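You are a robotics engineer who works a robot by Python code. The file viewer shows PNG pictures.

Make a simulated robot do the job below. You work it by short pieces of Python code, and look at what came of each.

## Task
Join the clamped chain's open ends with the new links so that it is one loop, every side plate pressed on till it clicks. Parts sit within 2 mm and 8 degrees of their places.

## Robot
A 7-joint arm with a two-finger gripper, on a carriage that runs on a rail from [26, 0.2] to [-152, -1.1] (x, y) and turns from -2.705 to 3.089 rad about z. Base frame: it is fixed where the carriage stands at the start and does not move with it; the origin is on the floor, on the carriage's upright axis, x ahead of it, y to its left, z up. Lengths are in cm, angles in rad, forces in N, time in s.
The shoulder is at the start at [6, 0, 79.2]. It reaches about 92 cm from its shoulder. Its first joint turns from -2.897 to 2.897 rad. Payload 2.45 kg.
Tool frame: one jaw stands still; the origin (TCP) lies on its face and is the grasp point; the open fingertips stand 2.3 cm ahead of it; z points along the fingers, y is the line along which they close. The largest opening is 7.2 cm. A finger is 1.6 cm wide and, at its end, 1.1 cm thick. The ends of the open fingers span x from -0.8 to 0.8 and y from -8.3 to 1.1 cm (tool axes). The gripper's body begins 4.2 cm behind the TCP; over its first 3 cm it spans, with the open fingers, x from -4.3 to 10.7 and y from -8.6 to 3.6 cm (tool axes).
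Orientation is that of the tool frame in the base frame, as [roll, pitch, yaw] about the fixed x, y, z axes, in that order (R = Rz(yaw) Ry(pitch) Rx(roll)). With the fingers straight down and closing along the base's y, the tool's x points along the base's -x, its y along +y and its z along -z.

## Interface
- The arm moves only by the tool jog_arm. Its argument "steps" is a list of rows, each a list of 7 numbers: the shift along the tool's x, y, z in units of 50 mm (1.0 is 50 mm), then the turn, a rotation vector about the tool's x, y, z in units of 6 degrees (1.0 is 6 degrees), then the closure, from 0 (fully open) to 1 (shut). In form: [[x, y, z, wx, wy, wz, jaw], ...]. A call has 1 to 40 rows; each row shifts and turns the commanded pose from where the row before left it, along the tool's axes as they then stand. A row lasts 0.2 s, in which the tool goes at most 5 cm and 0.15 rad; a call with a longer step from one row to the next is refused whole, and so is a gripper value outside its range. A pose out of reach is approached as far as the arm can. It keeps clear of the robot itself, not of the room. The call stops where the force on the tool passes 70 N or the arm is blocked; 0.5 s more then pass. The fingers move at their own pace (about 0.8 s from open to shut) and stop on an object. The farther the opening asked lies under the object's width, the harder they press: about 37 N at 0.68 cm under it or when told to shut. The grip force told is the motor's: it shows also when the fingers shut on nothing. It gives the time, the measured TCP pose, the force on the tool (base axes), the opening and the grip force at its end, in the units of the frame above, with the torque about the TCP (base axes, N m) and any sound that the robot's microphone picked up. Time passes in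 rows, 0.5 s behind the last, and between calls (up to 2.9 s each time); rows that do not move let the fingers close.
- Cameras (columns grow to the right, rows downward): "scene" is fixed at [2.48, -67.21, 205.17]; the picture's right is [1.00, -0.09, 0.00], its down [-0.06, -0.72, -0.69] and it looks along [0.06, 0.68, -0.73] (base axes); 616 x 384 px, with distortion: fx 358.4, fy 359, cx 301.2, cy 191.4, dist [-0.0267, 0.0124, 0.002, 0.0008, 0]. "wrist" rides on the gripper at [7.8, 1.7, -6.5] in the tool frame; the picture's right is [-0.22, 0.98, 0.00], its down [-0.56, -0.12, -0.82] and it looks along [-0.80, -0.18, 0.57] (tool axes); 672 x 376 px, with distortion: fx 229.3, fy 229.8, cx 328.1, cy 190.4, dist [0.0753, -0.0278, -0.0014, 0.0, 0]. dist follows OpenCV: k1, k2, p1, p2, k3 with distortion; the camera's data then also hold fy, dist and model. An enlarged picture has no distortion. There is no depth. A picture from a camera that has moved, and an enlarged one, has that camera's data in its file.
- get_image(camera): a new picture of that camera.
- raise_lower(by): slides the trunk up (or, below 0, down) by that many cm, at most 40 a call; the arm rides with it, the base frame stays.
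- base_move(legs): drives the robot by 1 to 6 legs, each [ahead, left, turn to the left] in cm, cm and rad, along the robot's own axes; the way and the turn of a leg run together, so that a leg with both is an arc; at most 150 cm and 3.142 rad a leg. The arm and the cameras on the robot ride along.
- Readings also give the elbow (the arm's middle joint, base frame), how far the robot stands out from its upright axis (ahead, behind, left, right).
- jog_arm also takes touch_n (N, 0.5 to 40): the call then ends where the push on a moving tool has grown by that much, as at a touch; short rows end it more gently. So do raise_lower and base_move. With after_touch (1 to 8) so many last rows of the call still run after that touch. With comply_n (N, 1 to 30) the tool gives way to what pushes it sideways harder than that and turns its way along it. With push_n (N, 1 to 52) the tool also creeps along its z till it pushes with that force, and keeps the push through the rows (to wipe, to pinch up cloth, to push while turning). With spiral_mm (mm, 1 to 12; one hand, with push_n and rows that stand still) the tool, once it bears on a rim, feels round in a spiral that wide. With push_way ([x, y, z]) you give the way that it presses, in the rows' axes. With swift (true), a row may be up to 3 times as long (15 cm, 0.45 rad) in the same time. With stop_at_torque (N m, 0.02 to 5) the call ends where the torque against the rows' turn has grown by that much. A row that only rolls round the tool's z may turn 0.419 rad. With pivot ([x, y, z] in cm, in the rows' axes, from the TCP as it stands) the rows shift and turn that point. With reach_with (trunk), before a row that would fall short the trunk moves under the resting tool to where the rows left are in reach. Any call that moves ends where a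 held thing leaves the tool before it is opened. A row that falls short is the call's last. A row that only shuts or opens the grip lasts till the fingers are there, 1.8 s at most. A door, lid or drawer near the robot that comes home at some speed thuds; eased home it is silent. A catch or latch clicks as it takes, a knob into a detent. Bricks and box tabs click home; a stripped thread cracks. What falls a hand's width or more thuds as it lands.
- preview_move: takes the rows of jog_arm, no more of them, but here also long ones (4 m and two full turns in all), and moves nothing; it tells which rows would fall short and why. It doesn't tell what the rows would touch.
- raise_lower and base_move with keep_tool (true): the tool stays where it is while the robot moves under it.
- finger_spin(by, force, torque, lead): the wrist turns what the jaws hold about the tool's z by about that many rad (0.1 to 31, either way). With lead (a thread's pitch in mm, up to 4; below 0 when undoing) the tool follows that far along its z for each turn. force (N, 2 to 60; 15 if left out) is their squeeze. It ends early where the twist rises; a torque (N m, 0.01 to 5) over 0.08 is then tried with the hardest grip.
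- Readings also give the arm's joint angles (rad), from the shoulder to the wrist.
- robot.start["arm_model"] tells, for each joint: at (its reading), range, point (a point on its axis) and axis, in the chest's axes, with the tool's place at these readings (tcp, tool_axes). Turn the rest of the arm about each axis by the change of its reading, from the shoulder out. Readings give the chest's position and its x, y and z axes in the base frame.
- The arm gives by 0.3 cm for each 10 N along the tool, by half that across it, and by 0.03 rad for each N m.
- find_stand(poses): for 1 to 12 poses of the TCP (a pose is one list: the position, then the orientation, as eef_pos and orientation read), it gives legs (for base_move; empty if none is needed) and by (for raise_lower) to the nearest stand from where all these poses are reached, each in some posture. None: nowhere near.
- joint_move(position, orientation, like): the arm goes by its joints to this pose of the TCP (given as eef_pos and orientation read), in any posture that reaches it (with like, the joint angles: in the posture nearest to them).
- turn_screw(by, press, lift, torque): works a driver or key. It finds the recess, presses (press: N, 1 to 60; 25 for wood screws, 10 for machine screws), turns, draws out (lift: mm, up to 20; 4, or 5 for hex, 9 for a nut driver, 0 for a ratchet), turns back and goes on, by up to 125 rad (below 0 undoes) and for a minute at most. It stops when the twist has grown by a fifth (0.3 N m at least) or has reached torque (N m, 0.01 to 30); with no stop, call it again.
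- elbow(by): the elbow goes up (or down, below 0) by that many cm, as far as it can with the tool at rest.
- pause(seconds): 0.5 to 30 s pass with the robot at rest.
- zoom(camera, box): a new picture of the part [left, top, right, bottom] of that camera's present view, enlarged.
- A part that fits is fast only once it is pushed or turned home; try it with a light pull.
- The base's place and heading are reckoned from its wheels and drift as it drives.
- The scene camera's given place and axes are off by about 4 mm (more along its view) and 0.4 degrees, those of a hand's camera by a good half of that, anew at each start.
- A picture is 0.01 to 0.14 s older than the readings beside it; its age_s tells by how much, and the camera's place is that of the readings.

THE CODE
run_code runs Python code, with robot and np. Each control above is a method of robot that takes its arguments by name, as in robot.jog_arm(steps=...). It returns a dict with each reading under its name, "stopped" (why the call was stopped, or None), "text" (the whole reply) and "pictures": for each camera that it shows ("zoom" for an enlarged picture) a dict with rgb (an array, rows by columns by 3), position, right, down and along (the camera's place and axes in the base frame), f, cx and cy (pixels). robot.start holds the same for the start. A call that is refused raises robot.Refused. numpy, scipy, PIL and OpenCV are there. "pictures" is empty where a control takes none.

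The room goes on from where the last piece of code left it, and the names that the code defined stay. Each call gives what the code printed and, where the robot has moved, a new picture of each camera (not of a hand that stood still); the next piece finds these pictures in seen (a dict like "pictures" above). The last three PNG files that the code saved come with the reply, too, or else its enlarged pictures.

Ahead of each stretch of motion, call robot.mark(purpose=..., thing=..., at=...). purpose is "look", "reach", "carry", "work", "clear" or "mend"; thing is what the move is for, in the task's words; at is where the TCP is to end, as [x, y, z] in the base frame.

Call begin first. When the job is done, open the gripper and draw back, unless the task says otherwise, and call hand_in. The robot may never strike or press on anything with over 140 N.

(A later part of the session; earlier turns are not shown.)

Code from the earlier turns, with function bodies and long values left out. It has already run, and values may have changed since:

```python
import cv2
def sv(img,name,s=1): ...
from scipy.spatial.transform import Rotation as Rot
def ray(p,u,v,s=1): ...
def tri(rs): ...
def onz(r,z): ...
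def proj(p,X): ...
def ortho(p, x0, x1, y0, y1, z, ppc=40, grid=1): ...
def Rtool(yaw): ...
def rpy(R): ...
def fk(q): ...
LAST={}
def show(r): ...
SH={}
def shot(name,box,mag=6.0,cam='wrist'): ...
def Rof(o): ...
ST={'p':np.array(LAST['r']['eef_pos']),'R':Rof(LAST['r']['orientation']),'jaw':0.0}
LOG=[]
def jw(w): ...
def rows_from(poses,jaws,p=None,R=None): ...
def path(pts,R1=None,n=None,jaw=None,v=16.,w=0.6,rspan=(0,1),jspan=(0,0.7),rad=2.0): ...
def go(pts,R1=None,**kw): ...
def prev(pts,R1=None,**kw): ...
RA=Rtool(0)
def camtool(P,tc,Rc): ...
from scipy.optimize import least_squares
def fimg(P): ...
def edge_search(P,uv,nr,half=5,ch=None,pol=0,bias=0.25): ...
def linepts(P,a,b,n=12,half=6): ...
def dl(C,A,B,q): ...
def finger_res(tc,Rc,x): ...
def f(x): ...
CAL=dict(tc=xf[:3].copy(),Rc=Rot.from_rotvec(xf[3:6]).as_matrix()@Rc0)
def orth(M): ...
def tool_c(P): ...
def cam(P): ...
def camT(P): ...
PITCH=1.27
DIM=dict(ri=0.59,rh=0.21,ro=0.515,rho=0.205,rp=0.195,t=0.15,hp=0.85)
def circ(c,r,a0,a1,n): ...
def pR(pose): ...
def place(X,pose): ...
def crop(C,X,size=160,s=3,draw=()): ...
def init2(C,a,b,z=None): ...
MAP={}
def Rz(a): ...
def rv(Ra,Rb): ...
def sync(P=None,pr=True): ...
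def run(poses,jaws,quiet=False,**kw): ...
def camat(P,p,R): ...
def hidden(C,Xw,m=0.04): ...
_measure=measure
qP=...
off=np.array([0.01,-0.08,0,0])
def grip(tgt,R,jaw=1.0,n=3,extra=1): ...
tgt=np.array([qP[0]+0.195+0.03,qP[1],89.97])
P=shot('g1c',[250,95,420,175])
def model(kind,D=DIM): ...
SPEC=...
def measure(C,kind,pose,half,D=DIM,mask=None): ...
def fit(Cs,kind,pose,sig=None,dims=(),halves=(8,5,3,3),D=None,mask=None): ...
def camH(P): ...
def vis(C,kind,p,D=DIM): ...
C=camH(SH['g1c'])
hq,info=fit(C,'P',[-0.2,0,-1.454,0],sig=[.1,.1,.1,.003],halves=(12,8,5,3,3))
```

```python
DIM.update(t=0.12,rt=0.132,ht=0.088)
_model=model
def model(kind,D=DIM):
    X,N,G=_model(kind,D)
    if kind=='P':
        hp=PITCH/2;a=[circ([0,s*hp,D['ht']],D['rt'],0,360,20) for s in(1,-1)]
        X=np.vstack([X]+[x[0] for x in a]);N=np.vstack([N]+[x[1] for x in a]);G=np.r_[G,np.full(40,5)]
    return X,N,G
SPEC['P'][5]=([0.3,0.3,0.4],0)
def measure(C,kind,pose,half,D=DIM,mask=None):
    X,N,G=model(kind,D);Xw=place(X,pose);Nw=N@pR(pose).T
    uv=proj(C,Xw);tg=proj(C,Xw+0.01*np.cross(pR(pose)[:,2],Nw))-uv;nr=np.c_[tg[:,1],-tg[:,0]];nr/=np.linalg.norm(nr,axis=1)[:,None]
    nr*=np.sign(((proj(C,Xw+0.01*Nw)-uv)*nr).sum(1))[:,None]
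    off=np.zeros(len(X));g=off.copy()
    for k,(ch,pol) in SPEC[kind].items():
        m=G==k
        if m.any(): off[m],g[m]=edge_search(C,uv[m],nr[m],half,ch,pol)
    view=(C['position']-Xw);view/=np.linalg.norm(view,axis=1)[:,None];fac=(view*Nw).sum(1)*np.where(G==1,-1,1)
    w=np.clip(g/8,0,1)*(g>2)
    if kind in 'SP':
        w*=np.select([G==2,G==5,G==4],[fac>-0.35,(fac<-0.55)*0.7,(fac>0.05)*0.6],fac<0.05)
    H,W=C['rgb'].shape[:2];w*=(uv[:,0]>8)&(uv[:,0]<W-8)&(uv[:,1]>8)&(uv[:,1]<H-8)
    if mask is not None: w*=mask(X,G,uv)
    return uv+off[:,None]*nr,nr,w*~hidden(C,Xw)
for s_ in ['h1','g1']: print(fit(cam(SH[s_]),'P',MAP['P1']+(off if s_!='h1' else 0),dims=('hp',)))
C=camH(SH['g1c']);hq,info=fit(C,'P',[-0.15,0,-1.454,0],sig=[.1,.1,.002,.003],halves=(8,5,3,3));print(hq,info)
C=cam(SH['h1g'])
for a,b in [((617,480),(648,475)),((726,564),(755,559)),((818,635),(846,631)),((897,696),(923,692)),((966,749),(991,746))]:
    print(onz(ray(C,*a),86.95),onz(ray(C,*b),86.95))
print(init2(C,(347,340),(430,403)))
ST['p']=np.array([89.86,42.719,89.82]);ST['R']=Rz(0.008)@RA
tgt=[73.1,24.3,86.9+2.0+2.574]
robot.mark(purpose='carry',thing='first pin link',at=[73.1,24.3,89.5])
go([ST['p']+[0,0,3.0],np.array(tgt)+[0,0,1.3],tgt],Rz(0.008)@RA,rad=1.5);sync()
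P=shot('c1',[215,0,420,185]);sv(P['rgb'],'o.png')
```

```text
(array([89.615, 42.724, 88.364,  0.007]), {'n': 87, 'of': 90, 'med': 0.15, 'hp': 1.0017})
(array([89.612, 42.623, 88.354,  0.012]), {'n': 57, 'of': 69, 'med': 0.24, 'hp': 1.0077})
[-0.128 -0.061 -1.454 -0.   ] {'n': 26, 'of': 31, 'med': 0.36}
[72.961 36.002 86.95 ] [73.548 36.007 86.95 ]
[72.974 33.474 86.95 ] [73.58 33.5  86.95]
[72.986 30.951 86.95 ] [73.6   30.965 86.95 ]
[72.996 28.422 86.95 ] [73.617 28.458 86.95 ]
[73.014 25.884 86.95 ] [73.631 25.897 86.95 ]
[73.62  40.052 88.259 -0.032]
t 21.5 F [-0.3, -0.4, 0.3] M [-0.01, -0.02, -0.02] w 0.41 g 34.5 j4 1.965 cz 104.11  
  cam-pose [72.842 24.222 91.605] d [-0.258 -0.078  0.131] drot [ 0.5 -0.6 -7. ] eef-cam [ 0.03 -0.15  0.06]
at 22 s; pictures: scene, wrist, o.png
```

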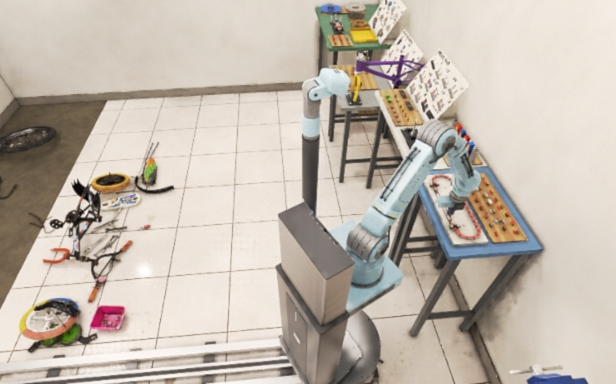

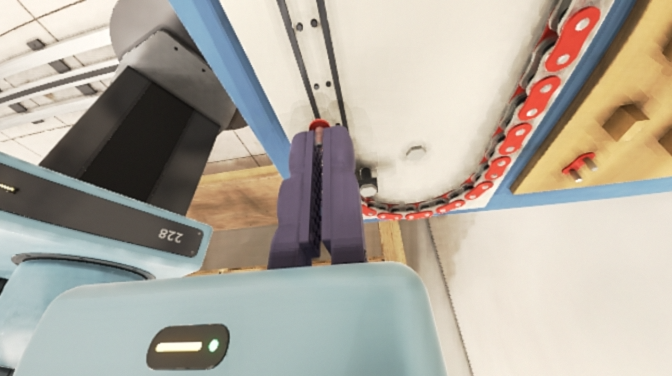

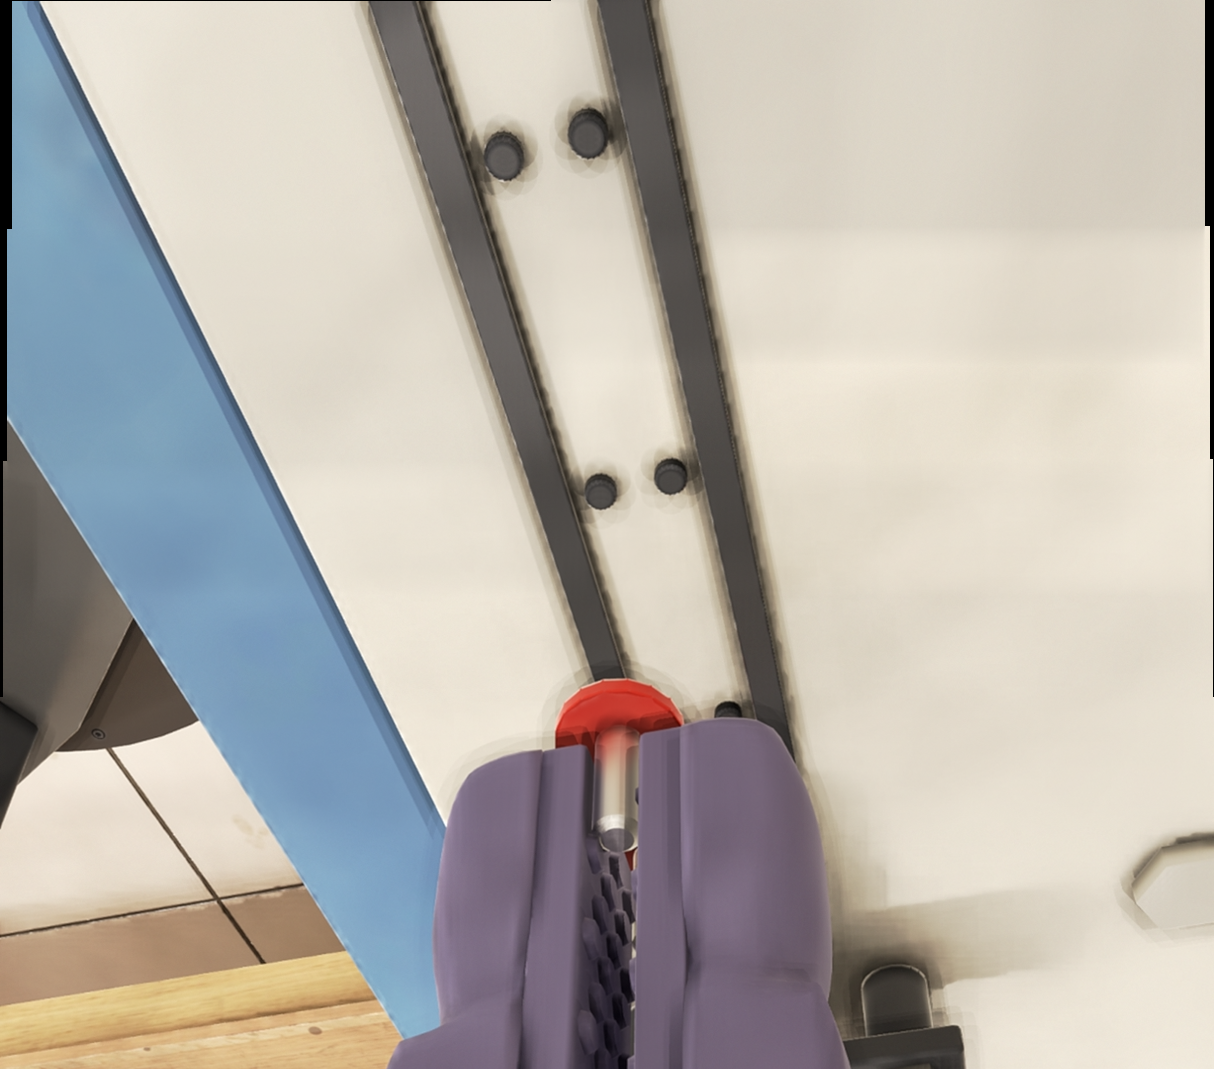

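```python
DIM.update(a=0.3,rg=0.13,hg=0.12,xi=0.56,xo=0.84,hr=0.12)
_model2=model
def model(kind,D=DIM):
    if kind!='G': return _model2(kind,D)
    L=[]
    for k in range(-3,4):
        for s in(-1,1): L+=[(circ([s*D['a'],k*2*PITCH,D['hg']],D['rg'],0,360,16),6),(circ([s*D['a'],k*2*PITCH,0],D['rg'],0,360,16),7)]
    ys=np.linspace(-7.4,7.4,60)
    for x,n in[(-D['xo'],-1),(-D['xi'],1),(D['xi'],-1),(D['xo'],1)]:
        N=np.tile([n,0,0.],(len(ys),1))
        L+=[((np.c_[0*ys+x,ys,0*ys+D['hr']],N),8),((np.c_[0*ys+x,ys,0*ys],N),9)]
    return np.vstack([l[0][0] for l in L]),np.vstack([l[0][1] for l in L]),np.concatenate([np.full(len(l[0][0]),l[1]) for l in L])
SPEC['G']={k:([0.6,0.2,0.2],1) for k in(6,7,8,9)}
_measure2=measure
def measure(C,kind,pose,half,D=DIM,mask=None):
    q,nr,w=_measure2(C,kind,pose,half,D,mask)
    if kind=='G':
        X,N,G=model(kind,D);Xw=place(X,pose);view=C['position']-Xw;fac=(view*(N@pR(pose).T)).sum(1)
        w=w*np.where((G==6)|(G==8),fac<=0,fac>0)*np.where(G>=8,0.6,1)*((Xw-C['position'])@C['along']>1)
    return q,nr,w
C=cam(SH['c1'])
A=(np.array(ray(C,504,158)[1])+ray(C,588,135)[1]);B=(ray(C,601,493)[1]+ray(C,671,478)[1])
A=onz((C['position'],A),87.1);B=onz((C['position'],B),87.1);print(A,B,np.linalg.norm(A-B))
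g0=np.r_[A[:2],87.0,np.arctan2(-(A-B)[0],(A-B)[1])]
g,info=fit(C,'G',g0,halves=(12,8,5,3,3),dims=('a','rg','hg','xi','xo'));print(g,info)
D=dict(DIM);D.update({k:info[k] for k in('a','rg','hg','xi','xo')})
im=crop(C,g[:3]+[0,-1.6,0],(500,620),1.6,[vis(C,'G',g,D)]);sv(im,'o.png')
for s_,gi in [('v0a',[72.85,30.6,86.95,0.005,0,0]),('h1g',[73.29,30.96,86.9,0.006,0,0])]:
    Cx=cam(SH[s_]);q,info=fit(Cx,'G',gi,sig=[1,1,1,1,.004,.004],halves=(12,8,5,3,3),D=D);print(s_,q,info)
    q,info=fit(Cx,'G',q,sig=[1,1,1,1,.004,.004],halves=(3,3),D=D,dims=('a','rg','xi','xo','hr'));print(s_,q,info)
```

```text
[73.03  28.191 87.1  ] [73.05  25.689 87.1  ] 2.5023241165982286
[73.015 28.139 86.841  0.007] {'n': 124, 'of': 138, 'med': 0.26, 'a': 0.304, 'rg': 0.118, 'hg': 0.1634, 'xi': 0.5516, 'xo': 0.8687}
v0a [73.02  30.659 86.696  0.009 -0.001  0.001] {'n': 374, 'of': 416, 'med': 0.27}
v0a [73.017 30.66  86.703  0.008 -0.002  0.001] {'n': 452, 'of': 452, 'med': 0.08, 'a': 0.3013, 'rg': 0.1212, 'xi': 0.5868, 'xo': 0.8336, 'hr': 0.177}
h1g [73.058 30.739 86.708  0.013 -0.005 -0.004] {'n': 261, 'of': 333, 'med': 0.62}
h1g [73.091 30.761 86.704  0.012 -0.004 -0.004] {'n': 349, 'of': 376, 'med': 0.12, 'a': 0.2863, 'rg': 0.0799, 'xi': 0.6346, 'xo': 0.8011, 'hr': 0.1864}
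at 22 s; pictures: o.png
```

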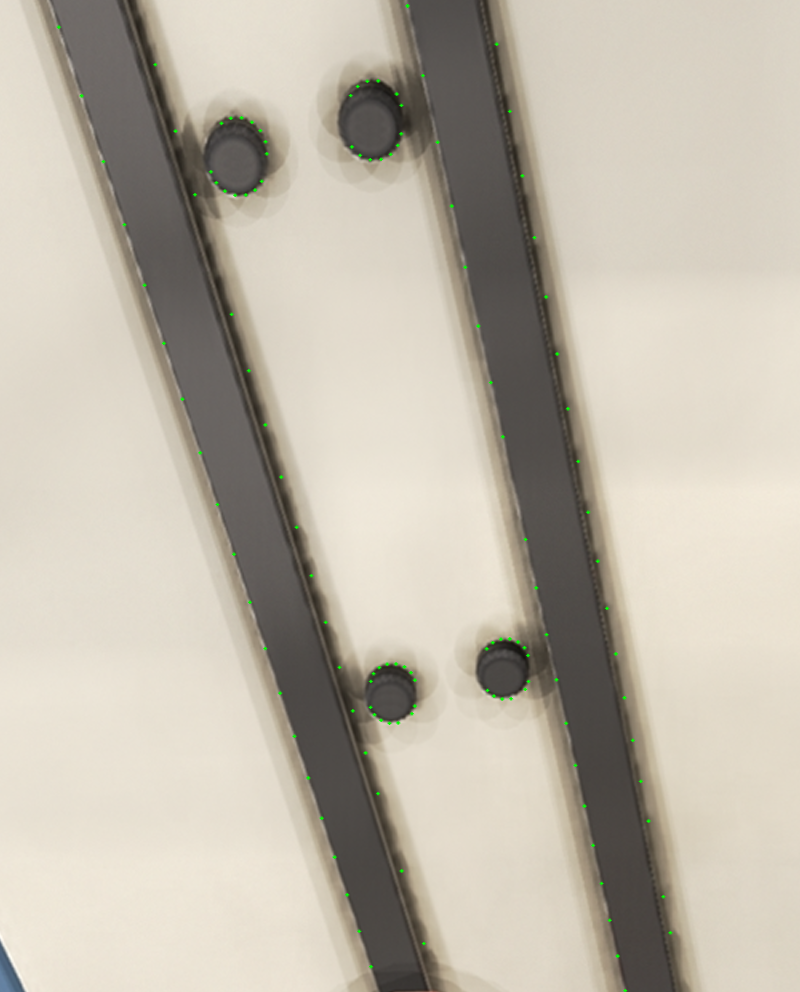

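```python
DIM.update(a=0.301,rg=0.119,hg=0.163,xi=0.585,xo=0.835,hr=0.165)
def gmask(X,G,uv): return np.where(G>=8,0.35,1.0)
def toH(P,pw):
    p,R=tool_c(P);Rh=R@RA.T
    return np.r_[Rh.T@(pw[:3]-p),Rot.from_matrix(Rh.T@pR(pw)).as_euler('xyz')[2]]
def yawof(R): return np.arctan2(R[1,1],R[0,1])
def slot(g,y,z=0): return np.r_[place(np.array([[0,y,z]]),g)[0],g[3]]
def hand_for(target,hq):
    """level hand pose that puts the held part (hq in the hand frame) at target"""
    a=target[3]-hq[3];return target[:3]-Rz(a)@hq[:3],Rz(a)@RA
C=cam(SH['c1']);G1,info=fit(C,'G',np.r_[slot(g,2.54)],halves=(5,3,3),mask=gmask);print(G1,info)
print(fit(C,'G',G1,halves=(3,3),mask=lambda X,G,uv:G<8))
Ch=camH(SH['c1'])
for sg in (.002,1): print(fit(Ch,'P',hq,sig=[1,1,sg,.002],halves=(5,3,3)))
hq,_=fit(Ch,'P',hq,sig=[1,1,.002,.002],halves=(5,3,3))
sv(crop(Ch,hq[:3]+[0,0.6,-0.5],(200,220),4,[vis(Ch,'P',hq)]),'o.png')
```

```text
[72.987 30.688 86.854  0.007] {'n': 48, 'of': 65, 'med': 0.51}
(array([72.99 , 30.686, 86.852,  0.006]), {'n': 47, 'of': 68, 'med': 0.64})
(array([-0.113, -0.06 , -1.454, -0.   ]), {'n': 25, 'of': 29, 'med': 0.29})
(array([-0.107, -0.035, -1.423, -0.   ]), {'n': 27, 'of': 30, 'med': 0.27})
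at 22 s; pictures: o.png
```

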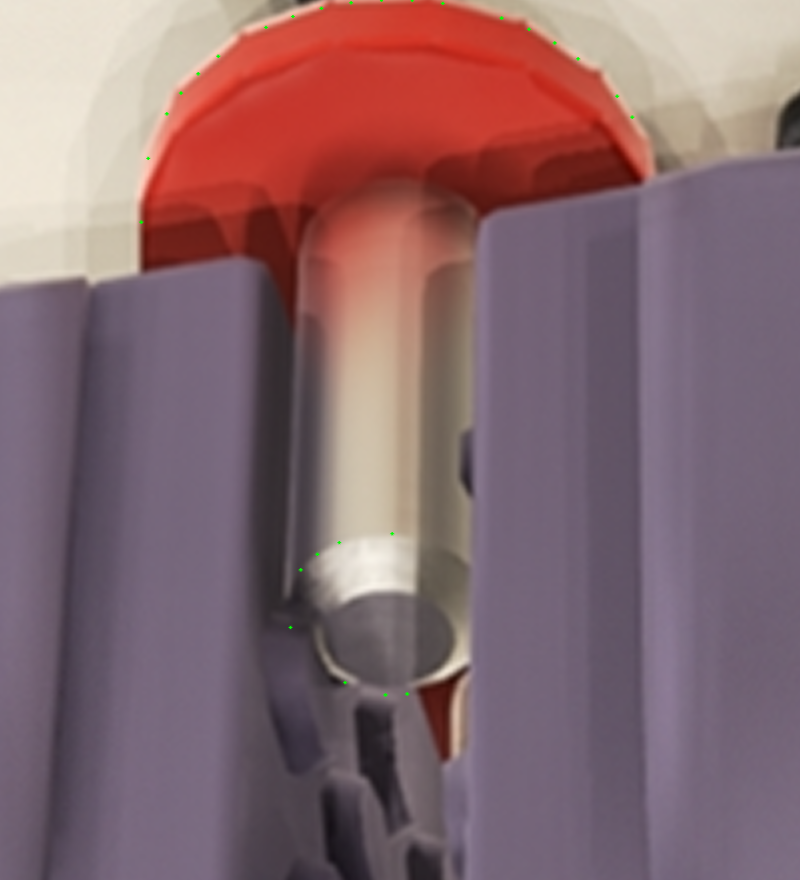

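```python
hq=np.array([-0.115,-0.05,-1.44,0])
T=slot(G1,-6.35,1.12);pt,Rt=hand_for(T,hq);print(pt)
go([pt+[0,0,0.35]],Rt,v=4);sync()
P=shot('c1b',[250,0,380,150]);C=cam(P)
G2,info=fit(C,'G',G1,halves=(15,8,5,3,3),mask=gmask);print(G2,info,G2-G1)
print(fit(C,'G',np.r_[G2,0,0],sig=[1,1,1,1,.01,.01],halves=(3,3),mask=lambda X,G,uv:G<8,dims=('hg','rg','a')))
pt,Rt=hand_for(slot(G2,-6.35,1.12),hq);print('to go',pt-ST['p'],rv(Rt,ST['R']))
sv(crop(C,slot(G2,-3.9)[:3],(500,800),1.3,[vis(C,'G',G2)]),'o.png')
```

```text
[73.144 24.389 89.414]
t 23.0 F [-0.5, 0.4, 0.1] M [0.03, 0.0, -0.04] w 0.41 g 34.2 j4 1.96 cz 104.11  
  cam-pose [73.432 24.495 89.725] d [ 0.288  0.105 -0.039] drot [ 0.6 -0.2  4.9] eef-cam [-0.19 -0.27  0.01]
[72.928 30.514 86.612  0.012] {'n': 12, 'of': 15, 'med': 0.62} [-0.059 -0.174 -0.242  0.005]
(array([72.929, 30.507, 86.583,  0.013,  0.   , -0.001]), {'n': 9, 'of': 11, 'med': 0.13, 'hg': 0.2021, 'rg': 0.1087, 'a': 0.3006})
to go [-0.314 -0.279 -0.553] [-0.001  0.     0.   ]
at 23 s; pictures: scene, wrist, o.png
```

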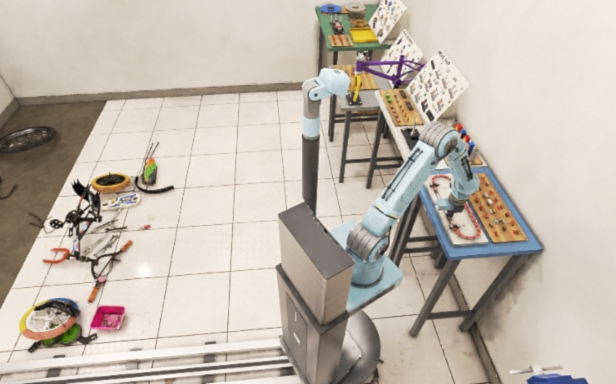

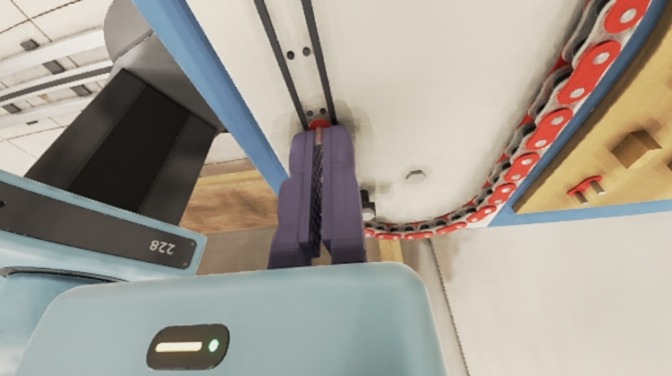

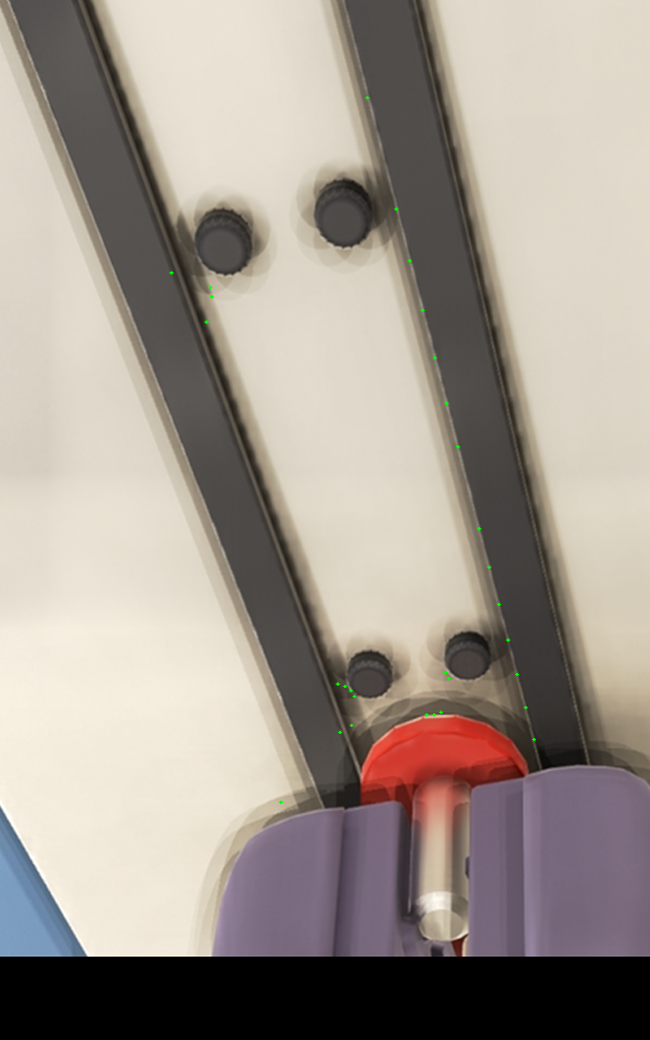

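```python
def visw(C,kind,pose,D=DIM):
    X,N,G=model(kind,D);Xw=place(X,pose);Nw=N@pR(pose).T
    view=(C['position']-Xw);view/=np.linalg.norm(view,axis=1)[:,None];fac=(view*Nw).sum(1)*np.where(G==1,-1,1)
    w=np.ones(len(X))
    if kind in 'SP': w*=np.select([G==2,G==5,G==4],[fac>-0.35,(fac<-0.55)*0.7,(fac>0.05)*0.6],fac<0.05)
    if kind=='G': w*=np.where((G==6)|(G==8),fac<=0,fac>0)*np.where(G>=8,0.6,1)
    w*=((Xw-C['position'])@C['along']>1)
    uv=proj(C,Xw);tg=proj(C,Xw+0.01*np.cross(pR(pose)[:,2],Nw))-uv;nr=np.c_[tg[:,1],-tg[:,0]];nr/=np.linalg.norm(nr,axis=1)[:,None]
    nr*=np.sign(((proj(C,Xw+0.01*Nw)-uv)*nr).sum(1))[:,None]
    H,W=C['rgb'].shape[:2];w*=(uv[:,0]>8)&(uv[:,0]<W-8)&(uv[:,1]>8)&(uv[:,1]<H-8)
    return X,G,Xw,uv,nr,w*~hidden(C,Xw)
def coarse(C,kind,pose,rng=0.4,step=0.02,mask=None,yaws=(0,)):
    im=cv2.GaussianBlur(C['_f'],(0,0),1.6);gx=cv2.Sobel(im,cv2.CV_32F,1,0)/8;gy=cv2.Sobel(im,cv2.CV_32F,0,1)/8
    d=np.arange(-rng,rng+1e-6,step);DX,DY=[a.ravel() for a in np.meshgrid(d,d)];best=(-1e9,None)
    for dy in yaws:
        p=np.array(pose,float);p[3]+=dy
        X,G,Xw,uv,nr,w=visw(C,kind,p)
        if mask is not None: w=w*mask(X,G,uv)
        m=w>0;G,Xw,uv,nr,w=G[m],Xw[m],uv[m],nr[m],w[m]
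        if not m.any(): return np.array(pose,float)
        q=proj(C,(Xw[None]+np.c_[DX,DY,0*DX][:,None]).reshape(-1,3)).reshape(len(DX),-1,2).astype(np.float32)
        g=cv2.remap(gx,q[...,0],q[...,1],cv2.INTER_LINEAR)*nr[None,:,0,None]+cv2.remap(gy,q[...,0],q[...,1],cv2.INTER_LINEAR)*nr[None,:,1,None]
        ch=np.array([SPEC[kind][k][0] for k in G]);pol=np.array([SPEC[kind][k][1] for k in G])
        v=(g*ch[None]).sum(2);v=np.where(pol==0,np.abs(v),v*pol);sc=(np.clip(v,-3,12)*w).sum(1)/w.sum()
        i=np.argmax(sc)
        if sc[i]>best[0]: p[0]+=DX[i];p[1]+=DY[i];best=(sc[i],p)
    return best[1]
def find(C,kind,pose,rng=0.4,mask=None,yaws=(0,),sig=None,**kw):
    p=coarse(C,kind,pose,rng,mask=mask,yaws=yaws)
    return fit(C,kind,p,sig=sig,halves=(8,5,3,3),mask=mask,**kw)
def camS(P): return camat(P,P['sp'],P['sR'])
_shot=shot
def shot(name,box,mag=6.0,cam='wrist'):
    P=_shot(name,box,mag,cam);P['sp']=ST['p'].copy();P['sR']=ST['R'].copy();return P
ST['p'],ST['R']=LOG[-1]['cmd'].copy(),LOG[-1]['R'].copy();P=SH['c1b'];P['sp'],P['sR']=ST['p'].copy(),ST['R'].copy()
C=camS(P);G2,info=find(C,'G',G1,mask=gmask);print(G2,info,G2-G1)
print(fit(C,'G',np.r_[G2,0,0],sig=[1,1,1,1,.01,.01],halves=(3,3),mask=lambda X,G,uv:G<8,dims=('hg','rg','a')))
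pt,Rt=hand_for(slot(G2,-6.35,1.12),hq);print('to go',pt-ST['p'],rv(Rt,ST['R']))
sv(crop(C,slot(G2,-3.9)[:3],(400,560),1.8,[vis(C,'G',G2)]),'o.png')
```

```text
[72.994 30.717 86.82   0.005] {'n': 42, 'of': 57, 'med': 0.56} [ 0.007  0.028 -0.034 -0.002]
(array([72.99 , 30.7  , 86.821,  0.005,  0.   ,  0.001]), {'n': 54, 'of': 58, 'med': 0.25, 'hg': 0.096, 'rg': 0.132, 'a': 0.301})
to go [-0.004  0.028 -0.384] [ 0.    -0.    -0.002]
at 23 s; pictures: o.png
```

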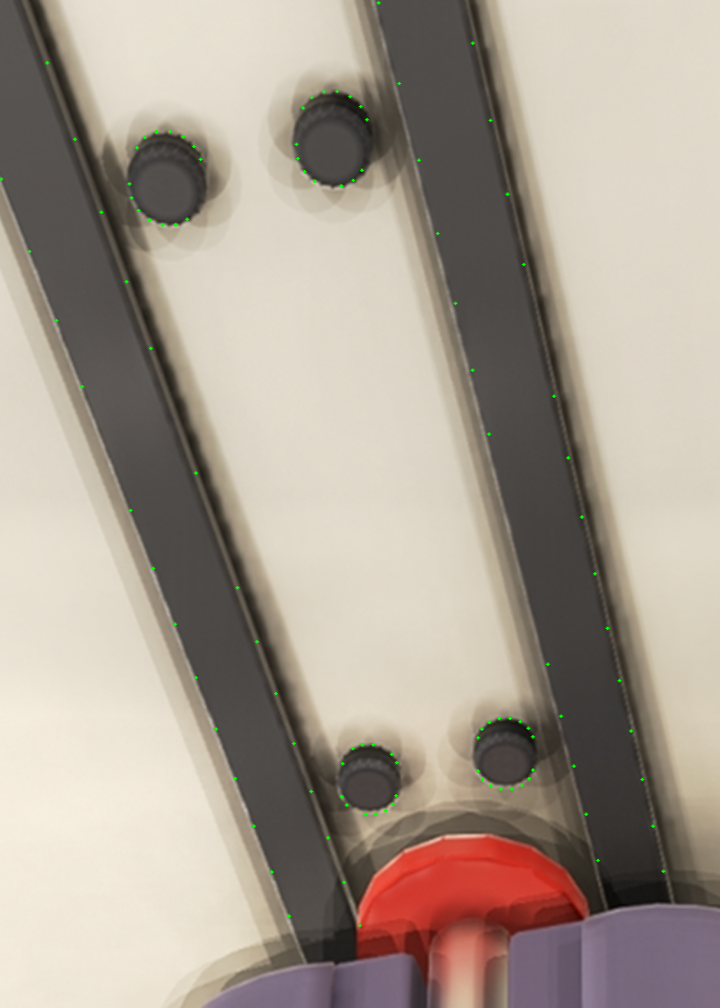

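```python
DIM.update(hg=0.115,rg=0.128)
G2,info=fit(C,'G',G2,halves=(3,3),mask=gmask);print(G2,info)
pt,Rt=hand_for(slot(G2,-6.35,1.12),hq)
poses,jaws=path([pt-[0,0,0.07]],Rt,n=3);poses+=[poses[-1]]*3;jaws+=[jaws[-1]]*3
run(poses,jaws)
P=shot('c1c',[250,0,380,150]);C=camS(P);G3,info=find(C,'G',G2,mask=gmask);print(G3,info,G3-G2)
print(fit(camH(P),'P',hq,sig=[1,1,.002,.002],halves=(5,3,3)))
sv(crop(C,slot(G3,-5.4)[:3],(300,300),2.5,[]),'o.png')
```

```text
[72.99  30.697 86.805  0.005] {'n': 60, 'of': 62, 'med': 0.35}
t 24.2 F [0.7, -1.1, 4.3] M [-0.02, -0.03, -0.01] w 0.41 g 34.7 j4 1.963 cz 104.11  ['mean force: [0.6, -0.2, 4.35]']
[73.039 30.712 86.726  0.002] {'n': 56, 'of': 59, 'med': 0.36} [ 0.049  0.015 -0.08  -0.003]
(array([-0.109, -0.05 , -1.44 , -0.   ]), {'n': 25, 'of': 29, 'med': 0.23})
at 24 s; pictures: scene, wrist, o.png
```

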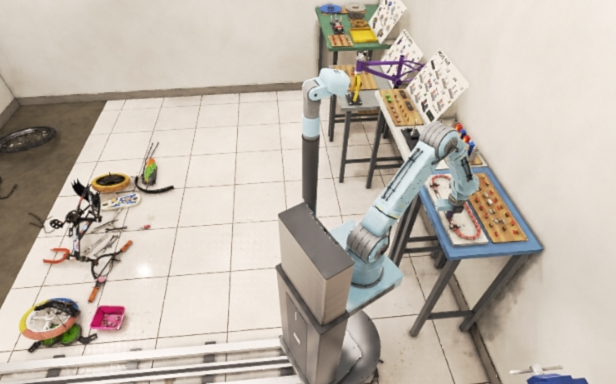

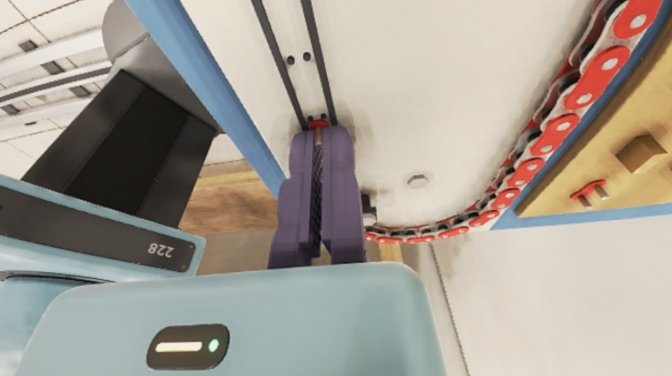

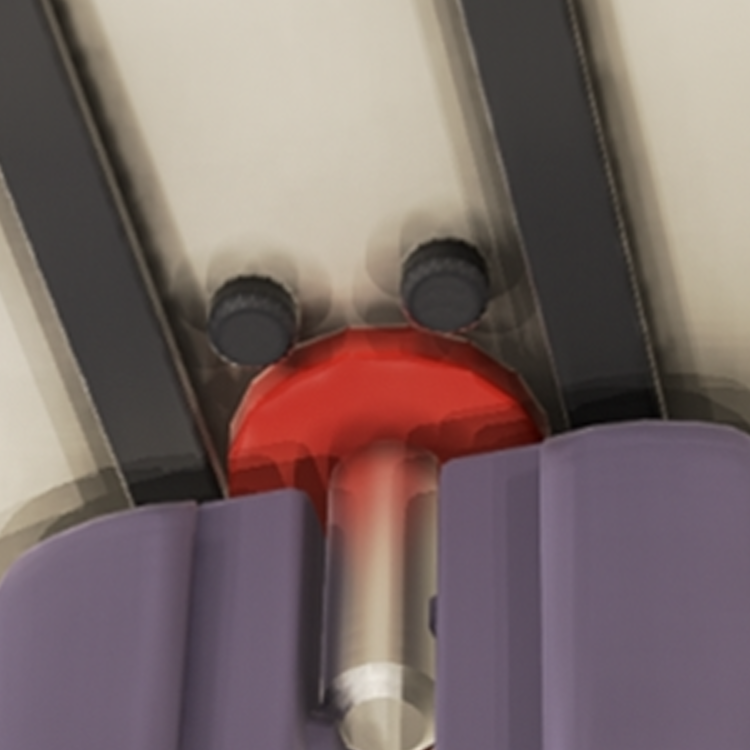

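```python
sh_=np.array([0.258,0.078,-0.131]);ST['p']=ST['p']+sh_;GR=G2.copy();GR[:3]+=sh_
MAP['P2']=np.array([89.664,38.055,88.364,0.004]);MAP['P3']=np.array([89.715,33.385,88.364,0.008]);MAP['P4']=np.array([89.76,28.71,88.364,0.008]);MAP['P5']=np.array([89.81,24.04,88.364,0.008]);MAP['P6']=np.array([90.05,15.0,86.99,-0.175])
OFF=np.zeros(3);FJ=0.07
def openrow(w):
    return run([(ST['p'],ST['R'])],[jw(w)],quiet=True)
def leave_to(tgt,R,zt,w=1.6,w2=None,back=0.12,mark=None,**kw):
    """open, ease the fixed jaw off, rise and go to tgt in one call"""
    s=ST['p'].copy();ty=ST['R'][:,1];j0=ST['jaw'];ST['jaw']=jw(w)
    p1=s+ty*back+[0,0,0.12];keep=ST['p'];ST['p']=p1
    poses,jaws=path([np.r_[p1[:2],zt],np.r_[tgt[:2],max(zt,tgt[2]+0.8)],tgt],R,rad=1.2,jaw=None if w2 is None else jw(w2),**kw);ST['p']=keep
    if mark: robot.mark(purpose='clear',thing=mark[0],at=p1.tolist())
    run([(s,ST['R']),(p1,ST['R'])],[jw(w)]*2,quiet=True) if False else None
    if mark: robot.mark(purpose='reach',thing=mark[1],at=[float(x) for x in tgt])
    return run([(s,ST['R']),(p1,ST['R'])]+poses,[jw(w)]*2+jaws)
def pre_P(nm,cl=0.3):
    p=MAP[nm].copy();p[:3]+=OFF
    return hand_for(p,np.array([FJ-0.195-cl,0,-1.55,0]))
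def look_P(nm):
    P=shot('g_'+nm,[262,95,374,175]);C=camS(P);p=MAP[nm].copy();p[:3]+=OFF
    q,info=find(C,'P',p,sig=[1,1,.3,.2]);print(nm,q,info,'d',q-p)
    sv(crop(C,q[:3]-[0,0,0.5],(300,300),1.5,[vis(C,'P',q)]),'o.png');return q
t,R=pre_P('P2');leave_to(t,R,92.2,mark=('first pin link','second pin link'))
q=look_P('P2')
```

```text
t 28.4 F [0.6, -0.1, 0.0] M [-0.02, -0.01, 0.01] w 1.61 g 0.0 j4 0.937 cz 104.11  
P2 [89.746 37.861 88.273  0.003] {'n': 52, 'of': 58, 'med': 0.33} d [ 0.082 -0.194 -0.091 -0.001]
at 28 s; pictures: scene, wrist, o.png
```

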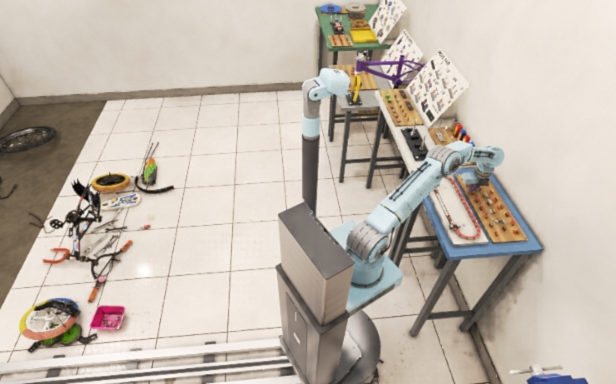

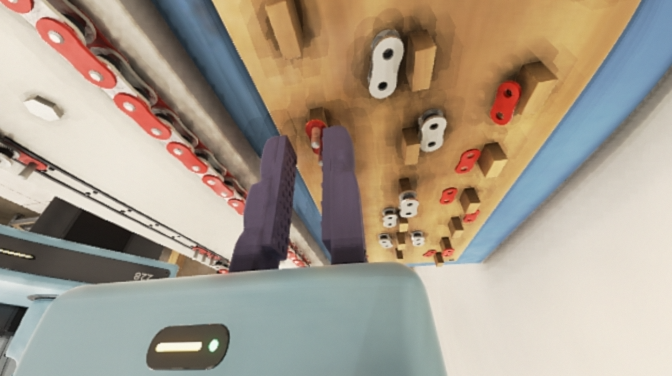

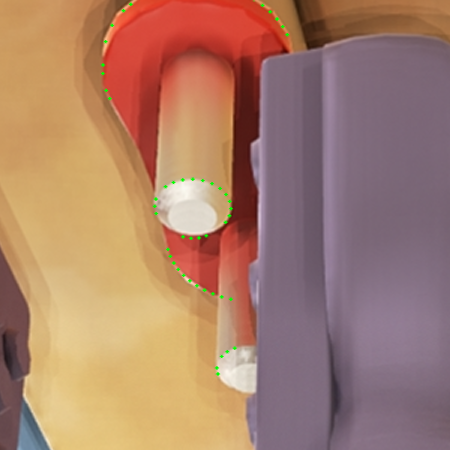

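```python
P=shot('chk',[90,195,235,275]);sv(P['rgb'],'chk.png')
P=shot('loc',[350,20,462,160]);C=camS(P)
ds=[]
for nm in ['I2','I3']:
    p=MAP[nm].copy();p[:3]+=OFF;qq,info=find(C,'I',p);print(nm,qq-p,info);ds.append((qq-p)[:3])
OFF=OFF+np.mean(ds,0);print('OFF',OFF)
HQ={}
def take_P(nm,q,ys,zt=93.0):
    t,R=hand_for(q,np.array([FJ-0.195-0.04,0,-1.55,0]))
    grip(t,R)
    P=shot('k_'+nm,[262,95,374,158]);hq,info=fit(camH(P),'P',[-0.125,0,-1.55,0],sig=[.1,.1,.03,.002],halves=(10,5,3,3));print('held',hq,info);HQ[nm]=hq
    if not(0.3<LAST['r']['gripper_width']<0.5 and info['n']>12): return None
    pt,Rt=hand_for(slot(GR,ys,1.12),hq);tg=pt+[0,0,0.45]
    robot.mark(purpose='carry',thing='pin link '+nm[1],at=pt.tolist())
    go([np.r_[ST['p'][:2],zt],np.r_[tg[:2],zt-0.5],tg],Rt,rad=1.3)
    return look_G(nm,ys)
def look_G(nm,ys,tag='c_'):
    P=shot(tag+nm,[250,0,380,150]);C=camS(P);g,info=find(C,'G',GR,mask=gmask);print('groove',g,info,'d',g-GR)
    hq,info=fit(camH(P),'P',HQ[nm],sig=[1,1,.01,.002],halves=(5,3,3));print('held',hq,info);HQ[nm]=hq
    pt,Rt=hand_for(slot(g,ys,1.12),hq);print('to go',pt-ST['p'],rv(Rt,ST['R']))
    sv(crop(C,slot(g,ys+2.3)[:3],(400,640),1.0,[vis(C,'G',g)]),'o.png');return g
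g=take_P('P2',q,-3.81)
```

```text
I2 [ 0.112 -0.179 -0.087 -0.007] {'n': 99, 'of': 101, 'med': 0.4}
I3 [ 0.094 -0.201 -0.101 -0.007] {'n': 103, 'of': 103, 'med': 0.25}
OFF [ 0.103 -0.19  -0.094]
t 30.0 F [-0.5, -0.5, 0.8] M [0.0, 0.0, -0.01] w 0.36 g 34.7 j4 0.962 cz 104.11  ['mean force: [-0.04, 0.19, -0.03]']
held [-0.135 -0.043 -1.537  0.   ] {'n': 27, 'of': 33, 'med': 0.27}
t 33.1 F [0.2, -0.7, 0.9] M [-0.03, 0.0, 0.0] w 0.36 g 34.2 j4 1.915 cz 104.34  
groove [73.208 30.791 86.73   0.009] {'n': 55, 'of': 61, 'med': 0.35} d [-0.04   0.016  0.055  0.005]
held [-0.123 -0.036 -1.535  0.   ] {'n': 27, 'of': 33, 'med': 0.3}
to go [-0.036  0.009 -0.397] [-0.     0.     0.005]
at 33 s; pictures: scene, wrist, chk.png, o.png
```

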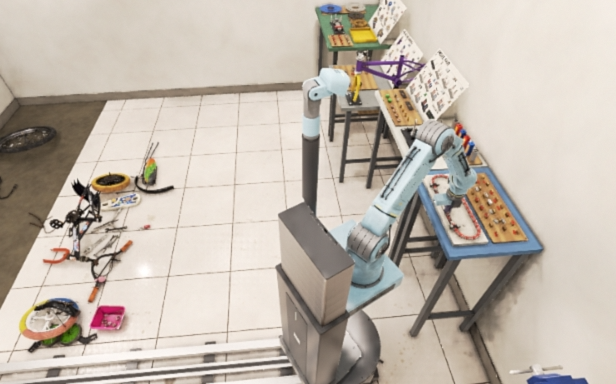

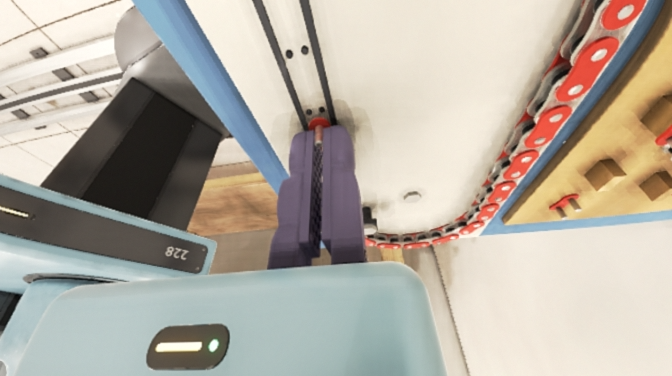

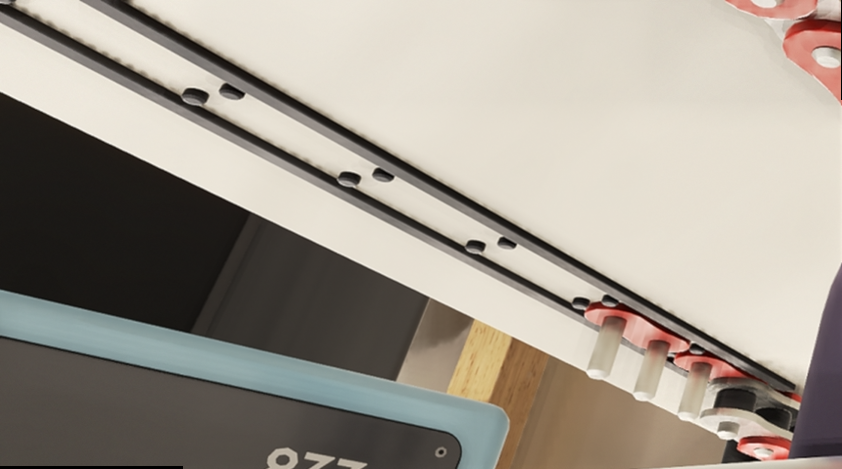

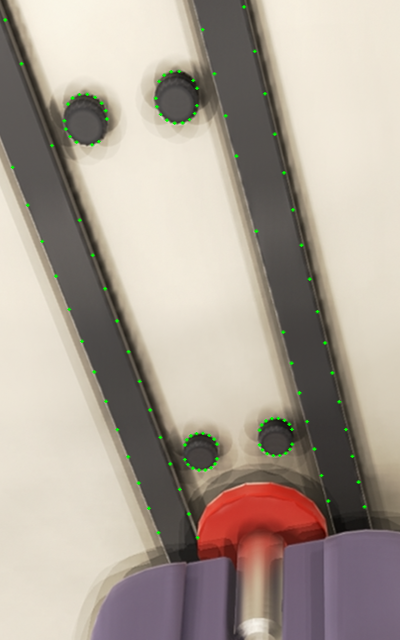

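```python
def seat_P(nm,g,ys):
    global GR
    GR=g.copy();pt,Rt=hand_for(slot(g,ys,1.12),HQ[nm])
    poses,jaws=path([pt+[0,0,0.25],pt-[0,0,0.06]],Rt,n=4,rad=0.1);poses+=[poses[-1]]*2;jaws+=[jaws[-1]]*2
    run(poses,jaws)
    P=shot('s_'+nm,[250,0,380,150]);g3,info=find(camS(P),'G',g,mask=gmask);hq,_=fit(camH(P),'P',HQ[nm],sig=[1,1,.01,.002],halves=(5,3,3))
    pt,Rt=hand_for(slot(g3,ys,1.12),hq);e=ST['p']-pt;print('seated, off by',e,info)
    return abs(e[2])<0.06 and np.abs(e[:2]).max()<0.09
ok=seat_P('P2',g,-3.81)
if ok:
    t,R=pre_P('P3');leave_to(t,R,92.2,mark=('pin link 2','pin link 3'));q=look_P('P3')
```

```text
t 34.4 F [0.6, -1.2, 1.3] M [-0.01, -0.01, 0.0] w 0.36 g 34.4 j4 1.92 cz 104.34  ['mean force: [1.26, -0.75, 1.42]']
seated, off by [-0.053 -0.017 -0.033] {'n': 56, 'of': 59, 'med': 0.33}
t 38.1 F [0.8, -0.2, 0.5] M [-0.03, 0.02, 0.0] w 1.6 g 0.0 j4 1.103 cz 104.34  
P3 [89.815 33.235 88.247  0.005] {'n': 59, 'of': 66, 'med': 0.34} d [-0.003  0.04  -0.023 -0.003]
at 38 s; pictures: scene, wrist, o.png
```

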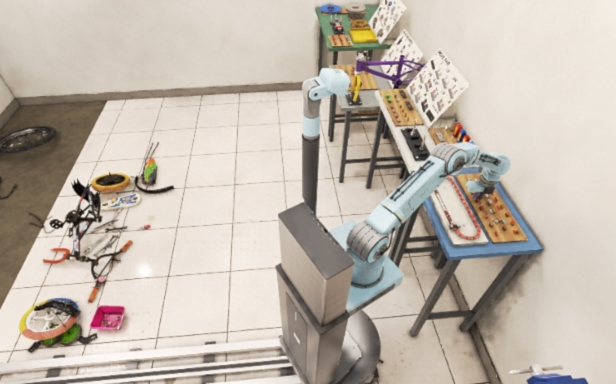

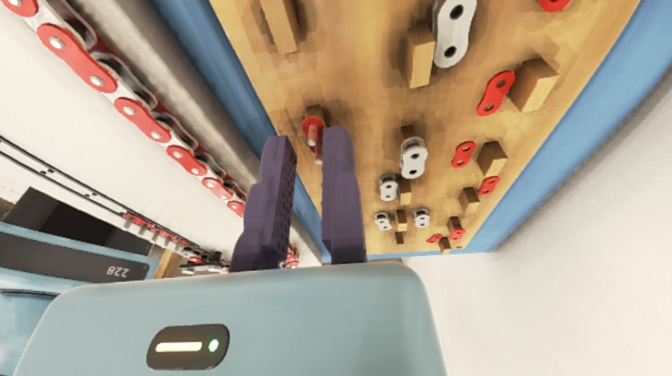

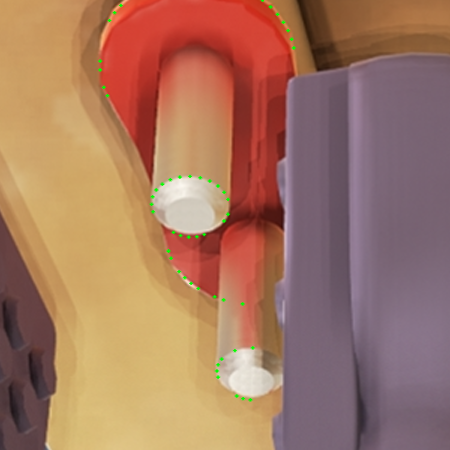

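```python
OFF=OFF+(q-MAP['P3'])[:3]*0+np.array([0,0.03,-0.02])
g=take_P('P3',q,-1.27)
a=crop(camS(SH['c_P2']),slot(GR,-2.7)[:3],(260,260),2);b=crop(camS(SH['s_P2']),slot(GR,-2.7)[:3],(260,260),2);sv(np.hstack([a,b]),'chk.png')
```

```text
t 39.7 F [-0.3, -0.3, 0.6] M [0.03, 0.02, 0.02] w 0.4 g 35.0 j4 1.115 cz 104.34  ['mean force: [0.08, 0.13, -0.09]']
held [-0.104  0.008 -1.55  -0.   ] {'n': 9, 'of': 10, 'med': 0.31}
at 40 s; pictures: scene, wrist, chk.png
```

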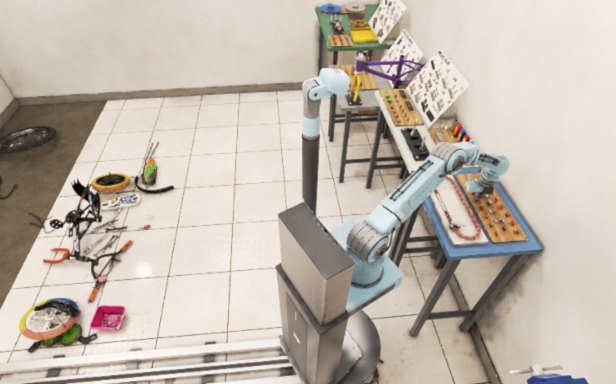

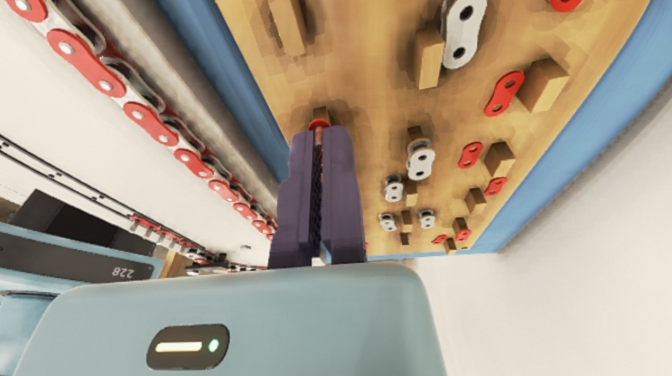

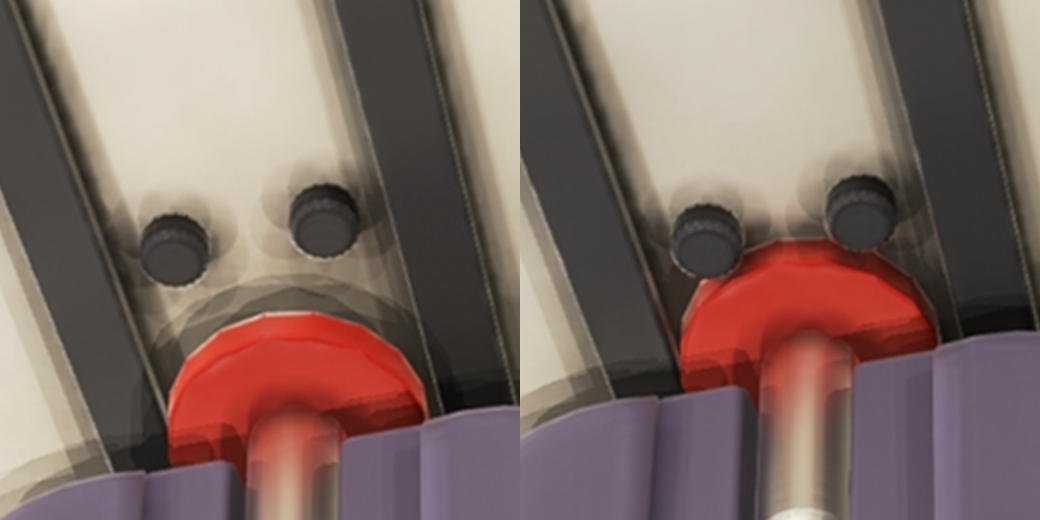

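```python
Ch=camH(SH['k_P3']);hq,info=find(Ch,'P',[-0.125,0,-1.55,0],rng=0.3,sig=[.1,.1,.03,.002]);print(hq,info)
P=shot('loc',[360,0,472,190]);C=camS(P)
for nm in ['I3','I4']:
    p=MAP[nm].copy();p[:3]+=OFF;qq,info=find(C,'I',p);print(nm,qq-p,info)
sv(crop(Ch,hq[:3]+[0,0.6,-0.6],(200,260),2.5,[vis(Ch,'P',hq)]),'o.png')
for L in LOG[-12:]:
    print(L['cmd'],(np.array(L['r']['eef_pos'])-L['cmd']).round(2),(rv(Rof(L['r']['orientation']),L['R'])*1000).round(1),L['r']['joint angles'],L['r']['chest position'])
```

```text
[-0.135 -0.123 -1.544  0.   ] {'n': 25, 'of': 31, 'med': 0.21}
I3 [0.084 0.003 0.075 0.   ] {'n': 68, 'of': 75, 'med': 0.46}
I4 [ 0.086 -0.032  0.057  0.001] {'n': 104, 'of': 104, 'med': 0.21}
[89.45 42.3  94.2 ] [ 0.09 -0.09  0.19] [-3.  -0.6 -2.8] [-0.22, 1.145, -0.311, 0.724, -0.164, 1.552, 1.595] [25.62, 0.27, 104.06]
[90.061 42.726 89.966] [-0.13 -0.32  0.1 ] [-2.   0.6  2.8] [-0.215, 1.21, -0.3, 0.716, -0.134, 1.482, 1.613] [25.63, 0.25, 104.06]
[89.841 42.633 89.97 ] [-0.06 -0.07  0.03] [-2.  -0.6 -7.8] [-0.218, 1.204, -0.3, 0.733, -0.127, 1.464, 1.625] [25.63, 0.25, 104.06]
[73.1   24.3   91.474] [-0.23 -0.23  0.19] [-2.   1.6 -7.8] [-0.202, 0.63, -0.272, 1.965, 0.115, 0.677, 1.604] [25.63, 0.26, 104.11]
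[73.144 24.389 89.764] [ 0.1  -0.17 -0.03] [-2.  -0.6  1.5] [-0.188, 0.67, -0.257, 1.96, 0.14, 0.635, 1.593] [25.63, 0.25, 104.11]
[73.134 24.398 89.295] [ 0.1  -0.1   0.15] [-2.  -2.6  5.7] [-0.187, 0.675, -0.253, 1.963, 0.147, 0.623, 1.595] [25.61, 0.24, 104.11]
[90.089 38.057 89.914] [-0.12 -0.17  0.01] [-2.   0.6  4.2] [-0.188, 1.114, -0.305, 0.937, -0.072, 1.33, 1.576] [25.64, 0.26, 104.11]
[89.911 37.862 89.823] [-0.19 -0.15  0.11] [-2.  -1.6  1.1] [-0.192, 1.105, -0.307, 0.962, -0.065, 1.312, 1.583] [25.63, 0.25, 104.11]
[73.401 27.009 89.781] [-0.14 -0.19  0.15] [-2.  -0.6 -0.3] [-0.246, 0.691, -0.274, 1.915, 0.145, 0.67, 1.628] [25.69, 0.19, 104.34]
[73.365 27.018 89.325] [-0.19 -0.22  0.11] [-3.  -1.6  4.1] [-0.243, 0.696, -0.269, 1.92, 0.15, 0.656, 1.623] [25.68, 0.19, 104.34]
[90.243 33.198 89.82 ] [-0.23 -0.26  0.1 ] [-3.  -1.6  5.2] [-0.143, 1.045, -0.305, 1.103, -0.031, 1.216, 1.52] [25.69, 0.19, 104.34]
[89.98  33.236 89.797] [-0.27 -0.07  0.1 ] [-1.  -2.6 -1.4] [-0.15, 1.04, -0.307, 1.115, -0.024, 1.208, 1.532] [25.69, 0.19, 104.34]
at 40 s; pictures: o.png
```

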